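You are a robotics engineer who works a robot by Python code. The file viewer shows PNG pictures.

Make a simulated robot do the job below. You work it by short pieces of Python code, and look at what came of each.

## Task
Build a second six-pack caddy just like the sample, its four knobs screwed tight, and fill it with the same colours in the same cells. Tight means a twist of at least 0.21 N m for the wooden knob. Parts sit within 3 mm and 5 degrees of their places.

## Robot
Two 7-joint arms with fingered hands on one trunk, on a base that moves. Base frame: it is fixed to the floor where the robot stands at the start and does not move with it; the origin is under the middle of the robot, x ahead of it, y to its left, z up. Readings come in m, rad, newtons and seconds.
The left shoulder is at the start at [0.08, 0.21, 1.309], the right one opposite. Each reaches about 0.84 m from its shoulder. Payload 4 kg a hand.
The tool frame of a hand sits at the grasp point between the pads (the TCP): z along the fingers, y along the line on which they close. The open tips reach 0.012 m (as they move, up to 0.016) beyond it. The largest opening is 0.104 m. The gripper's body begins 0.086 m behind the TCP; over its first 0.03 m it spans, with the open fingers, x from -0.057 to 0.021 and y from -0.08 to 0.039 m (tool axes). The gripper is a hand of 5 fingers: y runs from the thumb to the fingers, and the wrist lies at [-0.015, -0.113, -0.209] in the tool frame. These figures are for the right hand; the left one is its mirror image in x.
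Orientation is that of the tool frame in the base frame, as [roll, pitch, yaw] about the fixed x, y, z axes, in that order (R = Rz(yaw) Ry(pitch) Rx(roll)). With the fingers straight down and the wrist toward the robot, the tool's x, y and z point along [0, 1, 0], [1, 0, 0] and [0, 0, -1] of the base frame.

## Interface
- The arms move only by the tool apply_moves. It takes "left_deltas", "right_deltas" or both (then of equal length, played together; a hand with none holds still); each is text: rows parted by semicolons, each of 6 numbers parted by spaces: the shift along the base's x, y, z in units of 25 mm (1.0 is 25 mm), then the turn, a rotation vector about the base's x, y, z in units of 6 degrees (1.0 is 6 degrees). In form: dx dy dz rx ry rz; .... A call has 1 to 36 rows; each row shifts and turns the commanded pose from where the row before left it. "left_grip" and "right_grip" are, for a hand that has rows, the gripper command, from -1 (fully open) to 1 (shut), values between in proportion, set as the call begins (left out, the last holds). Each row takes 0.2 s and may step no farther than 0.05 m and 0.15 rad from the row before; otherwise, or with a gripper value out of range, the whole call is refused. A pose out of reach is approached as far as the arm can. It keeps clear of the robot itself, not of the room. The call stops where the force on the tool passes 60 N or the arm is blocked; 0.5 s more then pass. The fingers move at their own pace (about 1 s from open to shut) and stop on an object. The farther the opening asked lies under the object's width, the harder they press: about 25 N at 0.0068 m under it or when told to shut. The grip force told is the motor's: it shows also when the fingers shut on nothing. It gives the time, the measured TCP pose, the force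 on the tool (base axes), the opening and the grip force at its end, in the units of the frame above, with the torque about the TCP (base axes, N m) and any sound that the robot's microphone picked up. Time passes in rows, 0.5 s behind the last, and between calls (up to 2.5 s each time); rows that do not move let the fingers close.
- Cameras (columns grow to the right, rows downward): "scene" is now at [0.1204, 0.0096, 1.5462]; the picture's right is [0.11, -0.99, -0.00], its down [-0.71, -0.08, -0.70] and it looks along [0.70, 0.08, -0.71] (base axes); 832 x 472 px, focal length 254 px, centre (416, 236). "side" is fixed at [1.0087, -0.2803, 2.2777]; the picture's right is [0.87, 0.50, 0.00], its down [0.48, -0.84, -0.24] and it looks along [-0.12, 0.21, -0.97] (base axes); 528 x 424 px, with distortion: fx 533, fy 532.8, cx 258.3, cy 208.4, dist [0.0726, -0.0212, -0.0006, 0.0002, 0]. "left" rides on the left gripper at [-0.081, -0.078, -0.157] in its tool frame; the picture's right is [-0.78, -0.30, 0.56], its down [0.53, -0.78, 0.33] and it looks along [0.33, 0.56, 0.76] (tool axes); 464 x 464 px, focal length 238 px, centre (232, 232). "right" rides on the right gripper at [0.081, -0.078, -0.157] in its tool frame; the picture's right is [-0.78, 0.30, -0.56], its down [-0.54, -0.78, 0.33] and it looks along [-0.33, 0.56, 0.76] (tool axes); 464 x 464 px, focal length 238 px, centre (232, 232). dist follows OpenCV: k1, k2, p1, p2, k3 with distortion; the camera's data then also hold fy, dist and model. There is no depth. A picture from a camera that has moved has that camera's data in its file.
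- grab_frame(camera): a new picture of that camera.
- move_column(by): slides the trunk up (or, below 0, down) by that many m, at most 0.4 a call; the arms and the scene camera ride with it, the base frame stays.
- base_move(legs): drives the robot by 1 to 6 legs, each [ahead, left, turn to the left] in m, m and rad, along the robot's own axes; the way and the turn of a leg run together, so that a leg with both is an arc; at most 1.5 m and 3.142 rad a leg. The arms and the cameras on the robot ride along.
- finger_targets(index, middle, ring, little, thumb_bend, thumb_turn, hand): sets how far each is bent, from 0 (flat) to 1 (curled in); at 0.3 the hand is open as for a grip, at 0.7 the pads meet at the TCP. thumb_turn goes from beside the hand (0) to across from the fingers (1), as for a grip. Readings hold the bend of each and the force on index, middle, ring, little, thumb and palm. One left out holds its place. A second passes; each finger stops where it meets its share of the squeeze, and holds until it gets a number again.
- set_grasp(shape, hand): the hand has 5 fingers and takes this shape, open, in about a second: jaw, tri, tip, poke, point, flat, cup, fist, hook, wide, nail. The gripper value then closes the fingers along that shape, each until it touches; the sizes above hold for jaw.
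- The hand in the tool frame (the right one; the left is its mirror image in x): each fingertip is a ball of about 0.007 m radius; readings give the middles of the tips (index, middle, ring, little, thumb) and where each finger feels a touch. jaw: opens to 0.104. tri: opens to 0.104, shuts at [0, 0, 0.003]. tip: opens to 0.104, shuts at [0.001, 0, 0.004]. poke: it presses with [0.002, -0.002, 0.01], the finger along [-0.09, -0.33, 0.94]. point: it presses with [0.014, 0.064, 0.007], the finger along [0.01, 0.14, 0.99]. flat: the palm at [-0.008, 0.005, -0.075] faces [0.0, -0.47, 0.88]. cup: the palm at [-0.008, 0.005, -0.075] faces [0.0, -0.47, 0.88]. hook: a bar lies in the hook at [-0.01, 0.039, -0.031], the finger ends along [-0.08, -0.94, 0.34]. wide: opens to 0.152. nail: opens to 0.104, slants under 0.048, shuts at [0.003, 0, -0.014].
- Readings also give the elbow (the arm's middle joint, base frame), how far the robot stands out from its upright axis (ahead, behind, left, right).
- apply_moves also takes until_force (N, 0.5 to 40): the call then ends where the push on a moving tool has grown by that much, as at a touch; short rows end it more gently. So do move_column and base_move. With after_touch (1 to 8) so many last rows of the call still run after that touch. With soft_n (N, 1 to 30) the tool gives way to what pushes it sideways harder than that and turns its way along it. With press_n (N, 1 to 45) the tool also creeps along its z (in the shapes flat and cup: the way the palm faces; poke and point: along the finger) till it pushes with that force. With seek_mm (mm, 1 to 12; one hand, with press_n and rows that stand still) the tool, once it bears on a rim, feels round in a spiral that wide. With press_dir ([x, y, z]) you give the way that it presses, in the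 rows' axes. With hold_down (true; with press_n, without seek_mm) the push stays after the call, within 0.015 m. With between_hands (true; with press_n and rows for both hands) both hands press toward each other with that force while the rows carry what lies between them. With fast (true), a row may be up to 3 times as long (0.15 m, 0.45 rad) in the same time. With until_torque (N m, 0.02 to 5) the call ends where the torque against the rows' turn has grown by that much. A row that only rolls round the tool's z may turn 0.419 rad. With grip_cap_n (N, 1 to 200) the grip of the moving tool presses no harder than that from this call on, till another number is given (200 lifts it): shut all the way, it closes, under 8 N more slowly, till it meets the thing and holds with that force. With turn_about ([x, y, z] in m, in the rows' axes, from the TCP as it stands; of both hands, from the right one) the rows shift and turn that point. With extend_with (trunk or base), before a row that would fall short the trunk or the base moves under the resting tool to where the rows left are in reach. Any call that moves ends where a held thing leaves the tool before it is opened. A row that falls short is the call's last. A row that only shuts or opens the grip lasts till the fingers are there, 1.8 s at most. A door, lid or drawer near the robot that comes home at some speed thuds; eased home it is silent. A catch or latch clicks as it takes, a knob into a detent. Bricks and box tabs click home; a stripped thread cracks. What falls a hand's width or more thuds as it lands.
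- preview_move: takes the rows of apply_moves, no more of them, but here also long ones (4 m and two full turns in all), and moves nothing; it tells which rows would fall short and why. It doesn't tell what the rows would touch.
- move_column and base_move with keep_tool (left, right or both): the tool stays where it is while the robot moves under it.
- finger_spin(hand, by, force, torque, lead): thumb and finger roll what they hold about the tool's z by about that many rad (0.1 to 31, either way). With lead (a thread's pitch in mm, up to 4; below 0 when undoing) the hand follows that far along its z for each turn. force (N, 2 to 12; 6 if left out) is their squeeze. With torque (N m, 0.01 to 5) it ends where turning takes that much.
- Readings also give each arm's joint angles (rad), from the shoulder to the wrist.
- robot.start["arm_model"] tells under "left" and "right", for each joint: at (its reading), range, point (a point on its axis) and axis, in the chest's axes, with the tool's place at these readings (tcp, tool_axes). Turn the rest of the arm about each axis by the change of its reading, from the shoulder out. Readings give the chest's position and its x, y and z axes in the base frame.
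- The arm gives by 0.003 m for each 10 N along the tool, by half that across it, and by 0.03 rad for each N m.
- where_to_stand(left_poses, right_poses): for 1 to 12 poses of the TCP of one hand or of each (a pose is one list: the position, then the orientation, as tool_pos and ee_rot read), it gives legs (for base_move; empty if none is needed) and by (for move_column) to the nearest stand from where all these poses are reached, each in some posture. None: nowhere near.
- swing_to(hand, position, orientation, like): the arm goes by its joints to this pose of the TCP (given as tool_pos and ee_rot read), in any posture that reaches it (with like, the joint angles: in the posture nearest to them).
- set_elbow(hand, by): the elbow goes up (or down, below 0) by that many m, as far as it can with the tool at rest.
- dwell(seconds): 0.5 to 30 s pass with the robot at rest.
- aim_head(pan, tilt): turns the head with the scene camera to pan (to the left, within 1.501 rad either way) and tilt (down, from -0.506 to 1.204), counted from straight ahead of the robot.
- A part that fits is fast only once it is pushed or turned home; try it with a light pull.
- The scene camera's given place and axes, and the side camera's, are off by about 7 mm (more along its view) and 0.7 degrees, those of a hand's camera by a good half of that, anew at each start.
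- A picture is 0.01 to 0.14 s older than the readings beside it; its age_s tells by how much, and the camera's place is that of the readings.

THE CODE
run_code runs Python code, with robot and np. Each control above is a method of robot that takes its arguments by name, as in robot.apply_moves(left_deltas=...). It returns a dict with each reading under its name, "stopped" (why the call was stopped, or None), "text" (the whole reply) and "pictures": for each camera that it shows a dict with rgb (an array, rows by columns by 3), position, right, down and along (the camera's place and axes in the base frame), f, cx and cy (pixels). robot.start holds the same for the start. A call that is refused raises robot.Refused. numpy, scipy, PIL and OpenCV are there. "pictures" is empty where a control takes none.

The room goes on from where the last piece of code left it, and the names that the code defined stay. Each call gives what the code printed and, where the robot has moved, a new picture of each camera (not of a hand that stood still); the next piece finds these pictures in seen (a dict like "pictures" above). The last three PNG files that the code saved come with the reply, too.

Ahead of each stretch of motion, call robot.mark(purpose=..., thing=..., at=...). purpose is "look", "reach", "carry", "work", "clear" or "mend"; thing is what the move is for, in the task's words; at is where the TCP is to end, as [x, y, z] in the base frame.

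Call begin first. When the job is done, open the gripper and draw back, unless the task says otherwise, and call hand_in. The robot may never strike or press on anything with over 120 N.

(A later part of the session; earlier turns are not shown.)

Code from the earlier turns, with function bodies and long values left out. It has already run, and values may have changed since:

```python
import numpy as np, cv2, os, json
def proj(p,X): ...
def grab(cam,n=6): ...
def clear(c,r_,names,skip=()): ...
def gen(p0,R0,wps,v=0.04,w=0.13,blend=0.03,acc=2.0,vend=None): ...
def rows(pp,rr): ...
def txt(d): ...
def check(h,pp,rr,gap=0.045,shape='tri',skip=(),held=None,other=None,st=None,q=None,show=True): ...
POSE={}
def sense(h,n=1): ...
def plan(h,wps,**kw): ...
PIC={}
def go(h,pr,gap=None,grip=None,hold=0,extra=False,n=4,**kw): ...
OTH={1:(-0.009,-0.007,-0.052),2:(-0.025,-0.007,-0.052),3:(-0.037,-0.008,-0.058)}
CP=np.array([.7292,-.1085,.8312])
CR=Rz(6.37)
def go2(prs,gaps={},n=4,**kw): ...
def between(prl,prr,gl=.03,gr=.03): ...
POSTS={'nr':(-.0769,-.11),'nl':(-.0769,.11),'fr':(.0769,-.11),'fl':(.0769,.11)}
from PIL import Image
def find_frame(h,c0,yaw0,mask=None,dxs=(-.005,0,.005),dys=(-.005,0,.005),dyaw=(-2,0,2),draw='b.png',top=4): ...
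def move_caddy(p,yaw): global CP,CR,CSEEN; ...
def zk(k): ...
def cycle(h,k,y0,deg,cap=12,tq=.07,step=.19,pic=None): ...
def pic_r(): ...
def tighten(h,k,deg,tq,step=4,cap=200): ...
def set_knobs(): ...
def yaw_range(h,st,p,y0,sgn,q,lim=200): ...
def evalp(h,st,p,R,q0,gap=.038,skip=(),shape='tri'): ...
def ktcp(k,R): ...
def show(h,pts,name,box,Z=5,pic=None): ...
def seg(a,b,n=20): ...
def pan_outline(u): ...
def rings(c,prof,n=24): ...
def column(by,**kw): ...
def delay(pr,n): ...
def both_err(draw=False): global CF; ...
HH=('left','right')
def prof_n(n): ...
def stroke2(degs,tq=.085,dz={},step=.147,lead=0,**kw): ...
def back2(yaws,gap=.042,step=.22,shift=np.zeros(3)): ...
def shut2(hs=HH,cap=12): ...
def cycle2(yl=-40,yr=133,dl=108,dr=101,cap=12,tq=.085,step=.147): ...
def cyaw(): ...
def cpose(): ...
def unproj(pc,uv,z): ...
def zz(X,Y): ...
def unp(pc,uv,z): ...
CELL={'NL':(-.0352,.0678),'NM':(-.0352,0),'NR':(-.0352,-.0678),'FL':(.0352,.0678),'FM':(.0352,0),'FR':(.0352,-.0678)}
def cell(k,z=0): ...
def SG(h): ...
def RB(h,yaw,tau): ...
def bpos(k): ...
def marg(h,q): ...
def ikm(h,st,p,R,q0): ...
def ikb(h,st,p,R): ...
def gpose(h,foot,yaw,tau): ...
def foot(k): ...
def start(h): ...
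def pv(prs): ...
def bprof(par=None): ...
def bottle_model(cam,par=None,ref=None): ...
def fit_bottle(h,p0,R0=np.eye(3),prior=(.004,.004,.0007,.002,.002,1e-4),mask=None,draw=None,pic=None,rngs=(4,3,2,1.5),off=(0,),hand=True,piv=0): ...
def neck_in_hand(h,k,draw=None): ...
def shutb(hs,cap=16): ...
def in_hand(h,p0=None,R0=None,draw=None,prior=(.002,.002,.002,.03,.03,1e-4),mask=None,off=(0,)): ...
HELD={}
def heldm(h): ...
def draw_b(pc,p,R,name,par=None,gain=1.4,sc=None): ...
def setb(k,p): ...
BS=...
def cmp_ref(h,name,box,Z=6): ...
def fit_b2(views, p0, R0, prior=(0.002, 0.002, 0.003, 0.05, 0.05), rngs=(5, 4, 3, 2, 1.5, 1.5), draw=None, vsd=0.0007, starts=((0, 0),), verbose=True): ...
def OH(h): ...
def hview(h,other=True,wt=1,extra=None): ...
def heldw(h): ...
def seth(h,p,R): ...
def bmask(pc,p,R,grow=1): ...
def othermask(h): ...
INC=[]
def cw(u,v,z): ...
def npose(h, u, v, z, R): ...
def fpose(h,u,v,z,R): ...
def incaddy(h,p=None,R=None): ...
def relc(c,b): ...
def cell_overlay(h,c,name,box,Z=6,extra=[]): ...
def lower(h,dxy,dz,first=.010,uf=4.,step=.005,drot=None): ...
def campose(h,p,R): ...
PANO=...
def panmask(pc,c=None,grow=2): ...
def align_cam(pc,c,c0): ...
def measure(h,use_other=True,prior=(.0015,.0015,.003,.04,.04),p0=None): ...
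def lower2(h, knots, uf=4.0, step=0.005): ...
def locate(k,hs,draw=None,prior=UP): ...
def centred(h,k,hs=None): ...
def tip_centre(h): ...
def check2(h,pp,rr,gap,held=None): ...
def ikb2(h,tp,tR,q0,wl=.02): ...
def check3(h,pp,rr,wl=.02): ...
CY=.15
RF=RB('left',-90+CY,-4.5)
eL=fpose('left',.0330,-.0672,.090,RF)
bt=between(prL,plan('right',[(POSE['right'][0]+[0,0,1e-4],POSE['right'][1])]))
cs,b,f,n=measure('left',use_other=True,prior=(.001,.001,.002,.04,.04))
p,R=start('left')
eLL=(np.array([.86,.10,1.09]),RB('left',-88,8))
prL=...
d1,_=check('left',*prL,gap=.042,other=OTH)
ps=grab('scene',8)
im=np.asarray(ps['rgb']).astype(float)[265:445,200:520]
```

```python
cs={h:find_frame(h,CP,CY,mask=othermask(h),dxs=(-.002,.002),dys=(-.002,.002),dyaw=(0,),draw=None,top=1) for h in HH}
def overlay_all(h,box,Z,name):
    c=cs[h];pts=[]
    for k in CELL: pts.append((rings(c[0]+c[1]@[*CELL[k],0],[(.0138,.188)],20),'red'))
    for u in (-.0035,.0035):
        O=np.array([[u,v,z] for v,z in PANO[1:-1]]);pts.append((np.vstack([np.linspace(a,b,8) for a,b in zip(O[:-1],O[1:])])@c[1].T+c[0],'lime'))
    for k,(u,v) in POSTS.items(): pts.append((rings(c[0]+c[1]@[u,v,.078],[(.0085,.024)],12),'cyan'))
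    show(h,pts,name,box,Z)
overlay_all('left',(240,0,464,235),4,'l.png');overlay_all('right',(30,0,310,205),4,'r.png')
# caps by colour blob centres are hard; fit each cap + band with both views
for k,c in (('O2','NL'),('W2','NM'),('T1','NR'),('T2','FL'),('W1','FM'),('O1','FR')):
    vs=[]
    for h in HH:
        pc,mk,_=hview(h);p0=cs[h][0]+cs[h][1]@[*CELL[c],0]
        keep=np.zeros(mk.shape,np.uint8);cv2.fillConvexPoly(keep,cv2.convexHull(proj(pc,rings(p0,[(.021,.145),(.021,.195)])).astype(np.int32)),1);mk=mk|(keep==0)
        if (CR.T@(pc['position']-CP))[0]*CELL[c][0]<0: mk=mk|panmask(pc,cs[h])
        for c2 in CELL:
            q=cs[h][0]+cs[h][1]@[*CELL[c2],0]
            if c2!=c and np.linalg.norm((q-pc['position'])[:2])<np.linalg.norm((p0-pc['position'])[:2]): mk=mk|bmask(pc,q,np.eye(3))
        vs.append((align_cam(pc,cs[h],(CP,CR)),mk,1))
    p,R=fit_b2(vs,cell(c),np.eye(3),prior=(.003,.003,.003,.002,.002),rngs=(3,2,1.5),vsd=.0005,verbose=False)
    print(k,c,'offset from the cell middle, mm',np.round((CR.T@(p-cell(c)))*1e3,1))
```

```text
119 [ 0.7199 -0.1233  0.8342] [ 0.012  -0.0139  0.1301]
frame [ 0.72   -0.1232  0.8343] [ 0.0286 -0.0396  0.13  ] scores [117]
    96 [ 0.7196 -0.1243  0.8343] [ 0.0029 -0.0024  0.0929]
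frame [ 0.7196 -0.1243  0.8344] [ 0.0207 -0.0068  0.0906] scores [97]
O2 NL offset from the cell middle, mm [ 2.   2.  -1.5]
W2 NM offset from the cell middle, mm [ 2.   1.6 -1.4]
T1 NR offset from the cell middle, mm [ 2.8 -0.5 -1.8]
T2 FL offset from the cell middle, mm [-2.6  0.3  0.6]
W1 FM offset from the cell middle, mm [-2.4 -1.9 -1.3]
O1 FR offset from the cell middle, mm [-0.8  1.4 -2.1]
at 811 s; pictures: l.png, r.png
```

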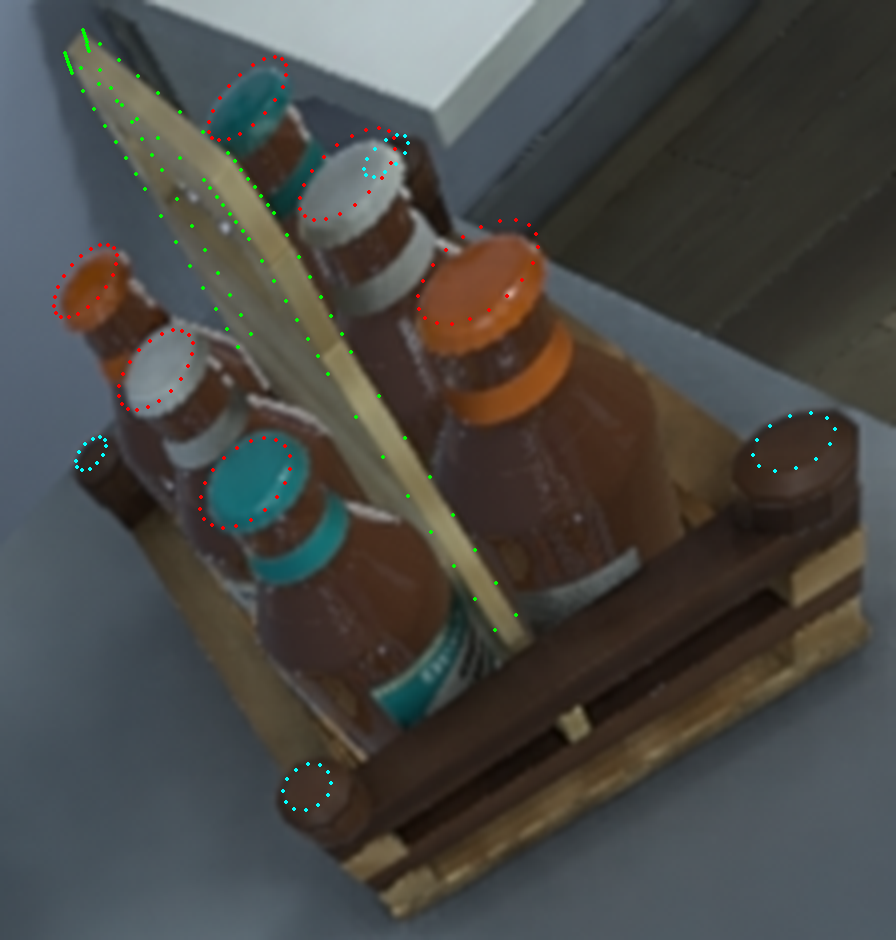

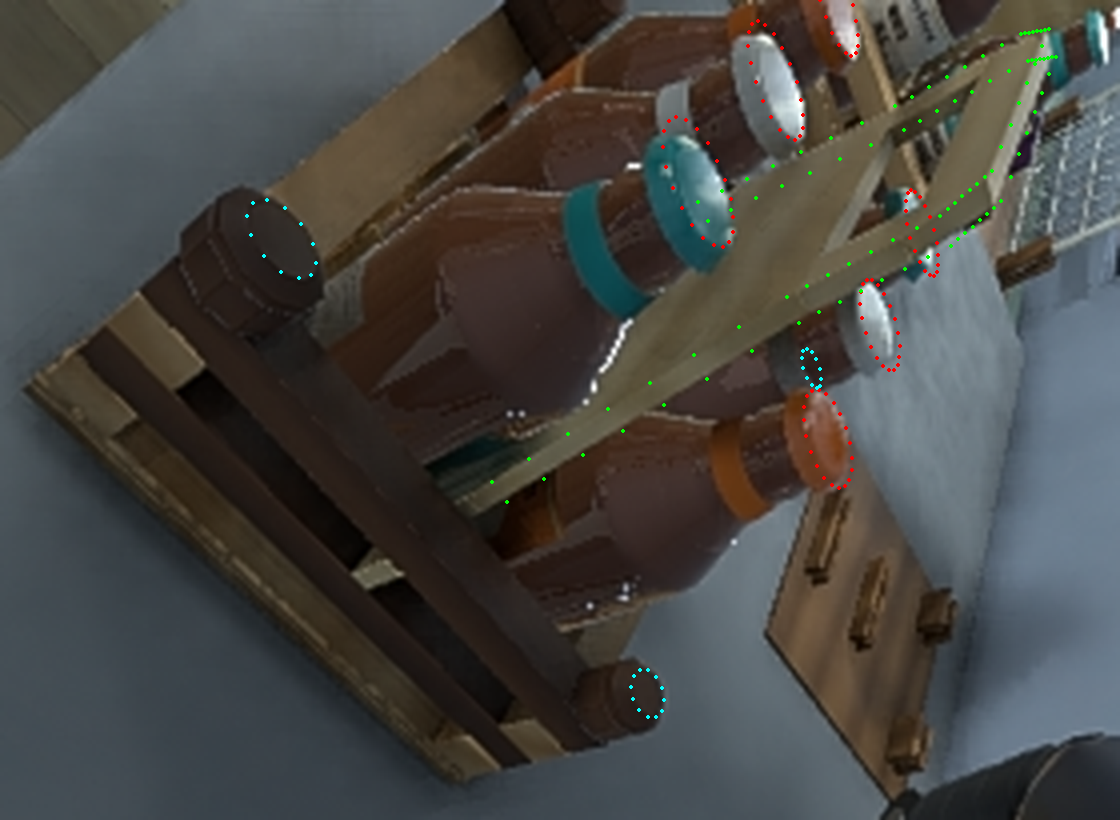

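```python
eL=(np.array([.77,.16,1.09]),RB('left',-80,20));eR=(np.array([.72,-.41,1.06]),RB('right',78,30))
prL=plan('left',[eL],v=.025,acc=2);prR=plan('right',[eR],v=.02,acc=2)
d1,_=check('left',*prL,gap=.104,other=OTH);d2,_=check('right',*prR,gap=.104,other=OTH);assert min(d1,d2)>.05
r_=robot.preview_move(left_deltas=txt(rows(*prL)));r2=robot.preview_move(right_deltas=txt(rows(*prR)));assert 'every row is in reach' in r_['text'] and 'every row is in reach' in r2['text']
robot.mark(purpose='clear',thing='caddy',at=[float(x) for x in eL[0]])
r=go2({'left':prL,'right':prR},gaps={'left':.104,'right':.104})
ps=grab('side',8);im=np.asarray(ps['rgb']).astype(float)[10:320,110:420];Image.fromarray(np.clip(255*(im/np.percentile(im,99))**.8,0,255).astype(np.uint8)).resize((1240,1240),Image.BICUBIC).save('side.png')
```

```text
rows 7 ikerr 0.000 marg 0.17 q_end [ 0.26  0.13  0.2   1.84  0.72 -1.81 -1.79] [(0.133, 'T2', 'f0', 2), (0.15, 'pan5', 'f0', 3), (0.158, 'pan4', 'f0', 3), (0.16, 'Kfl', 'f0', 2)]
rows 6 ikerr 0.000 marg 0.14 q_end [ 0.36 -0.05  0.62  1.85  0.86 -1.83 -2.25] [(0.124, 'O1', 'f0', 1), (0.139, 'pan5', 'f0', 1), (0.14, 'Kfr', 'f0', 1), (0.142, 'pan4', 'f0', 1)]
t 813.5 stop None left [0.771  0.1597 1.0907] yaw -80.31 z [ 0.3351  0.0578 -0.9404] F [0.1, 0.1, 0.6] T [-0.01, 0.02, 0.0] gap 0.1014 gf 0.1
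  q [0.264, 0.133, 0.194, 1.84, 0.716, -1.819, -1.785] elbow [0.4619, 0.1313, 1.1556] chest [0.3734, -0.0878, 1.4577] ff [0.1, 0.1, 0.0, 0.0, 0.0, 0.1] tips [[-0.0096, 0.0587, 0.0028], [0.0085, 0.0589, 0.0041], [0.0251, -0.0065, -0.056], [0.0363, -0.0089, -0.0626], [-0.0001, -0.0583, 0.0017]]
  cam-pose [0.7705 0.1588 1.0897] err mm [ 0.5 -1.2 -0.3] rot [ 0.0011  0.0059 -0.0066]
t 813.5 stop None right [ 0.7193 -0.4091  1.0599] yaw 77.89 z [ 0.489  -0.1061 -0.8658] F [0.1, -0.4, 0.5] T [-0.02, 0.01, -0.02] gap 0.103 gf 0.1
  q [0.37, -0.051, 0.616, 1.85, 0.862, -1.831, -2.251] elbow [0.4333, -0.2747, 1.1589] chest [0.3734, -0.0878, 1.4577] ff [0.0, 0.0, 0.0, 0.0, 0.1, 0.0] tips [[0.0089, 0.0561, 0.0033], [-0.0091, 0.0591, 0.0045], [-0.0246, -0.0067, -0.0555], [-0.0362, -0.0088, -0.0623], [0.0, -0.0594, 0.0016]]
  cam-pose [ 0.7202 -0.4113  1.0602] err mm [ 0.2 -1.3  0.2] rot [-0.0019  0.0028 -0.002 ]
at 814 s; pictures: scene, right, left, side, side.png
```

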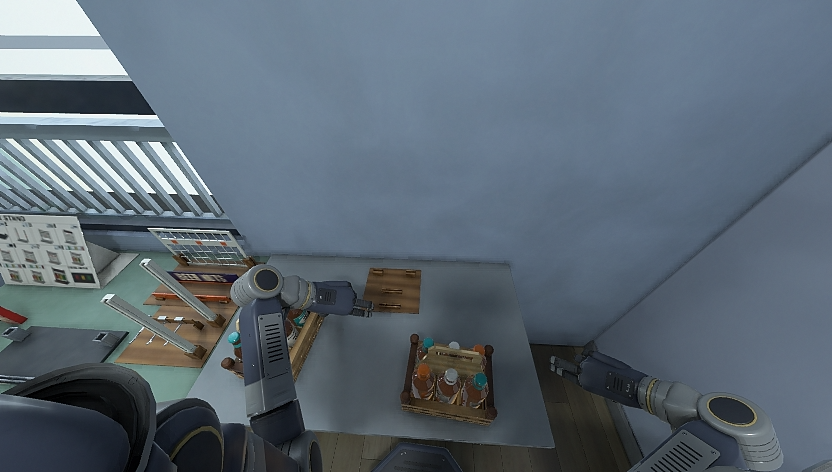

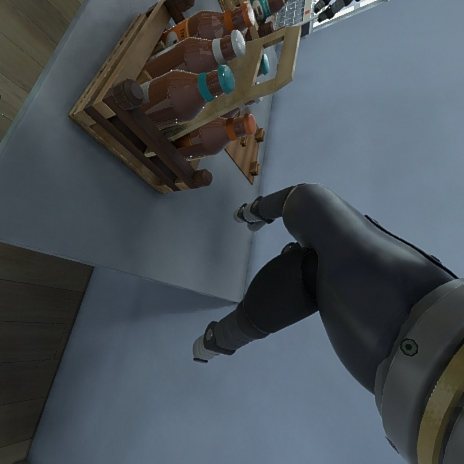

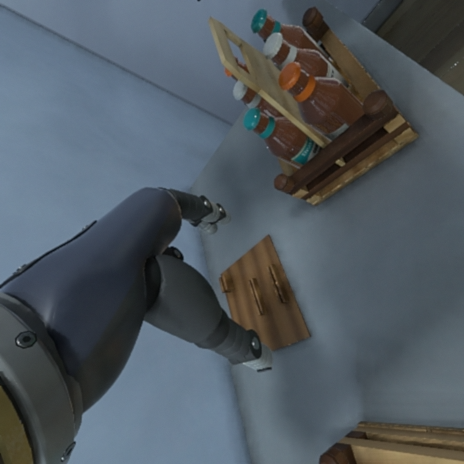

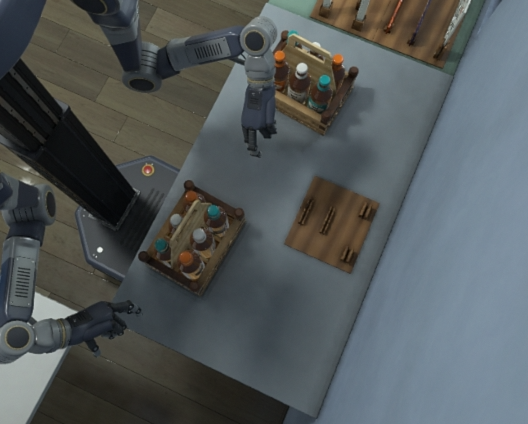

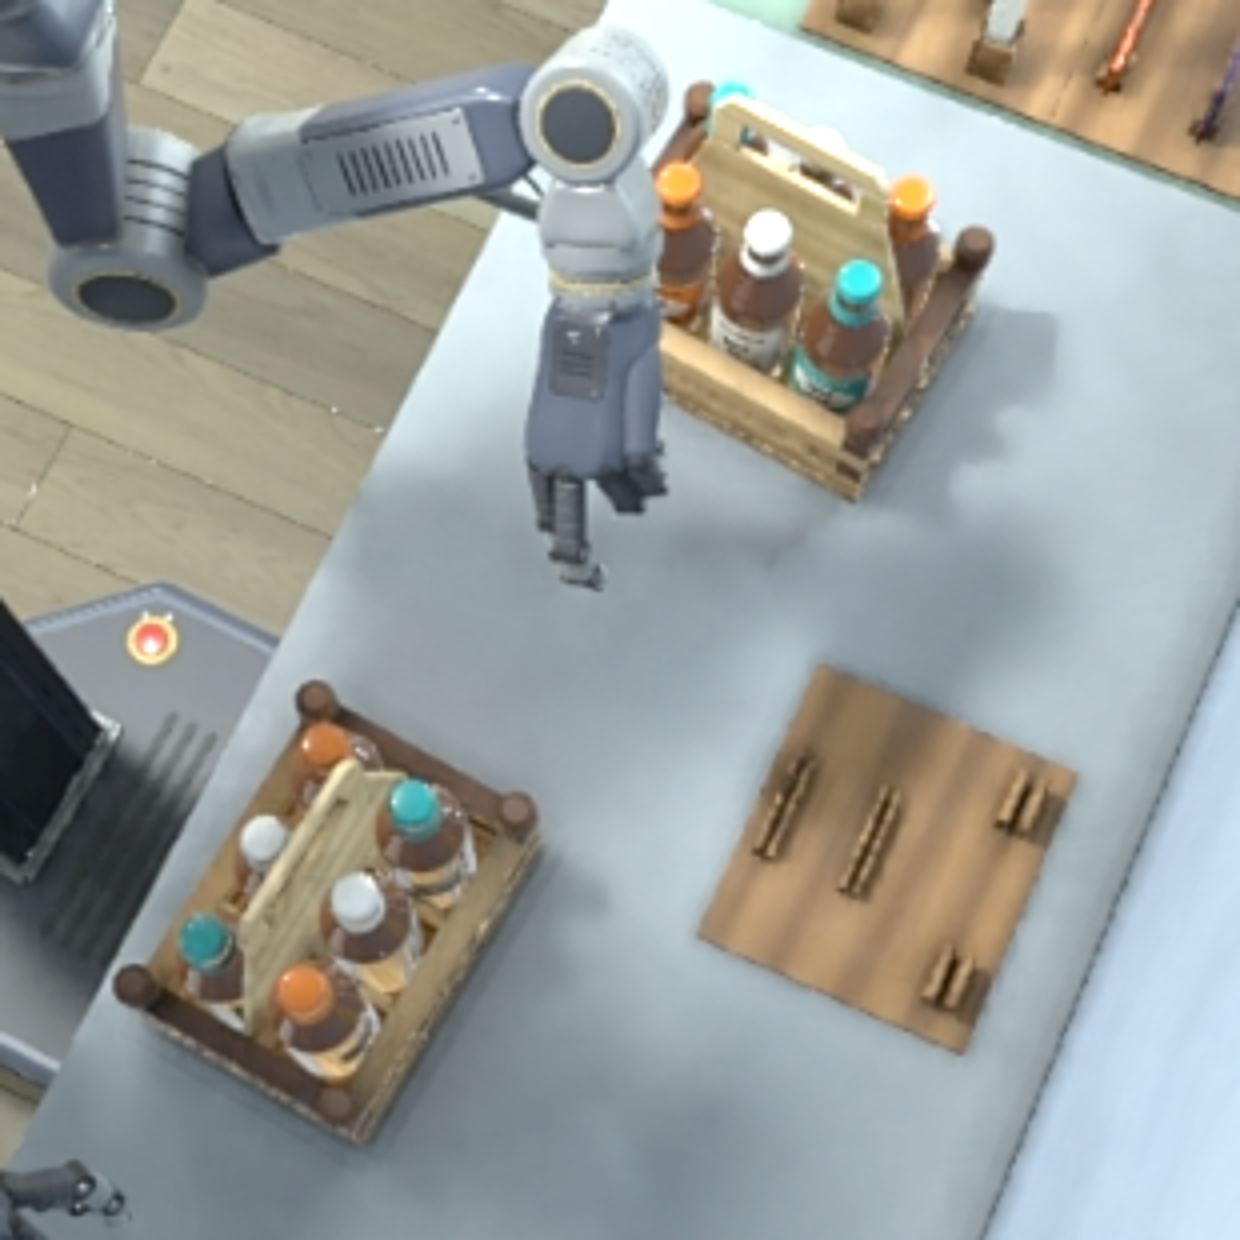

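Request:
hand_in()

```text
Handed in.
```

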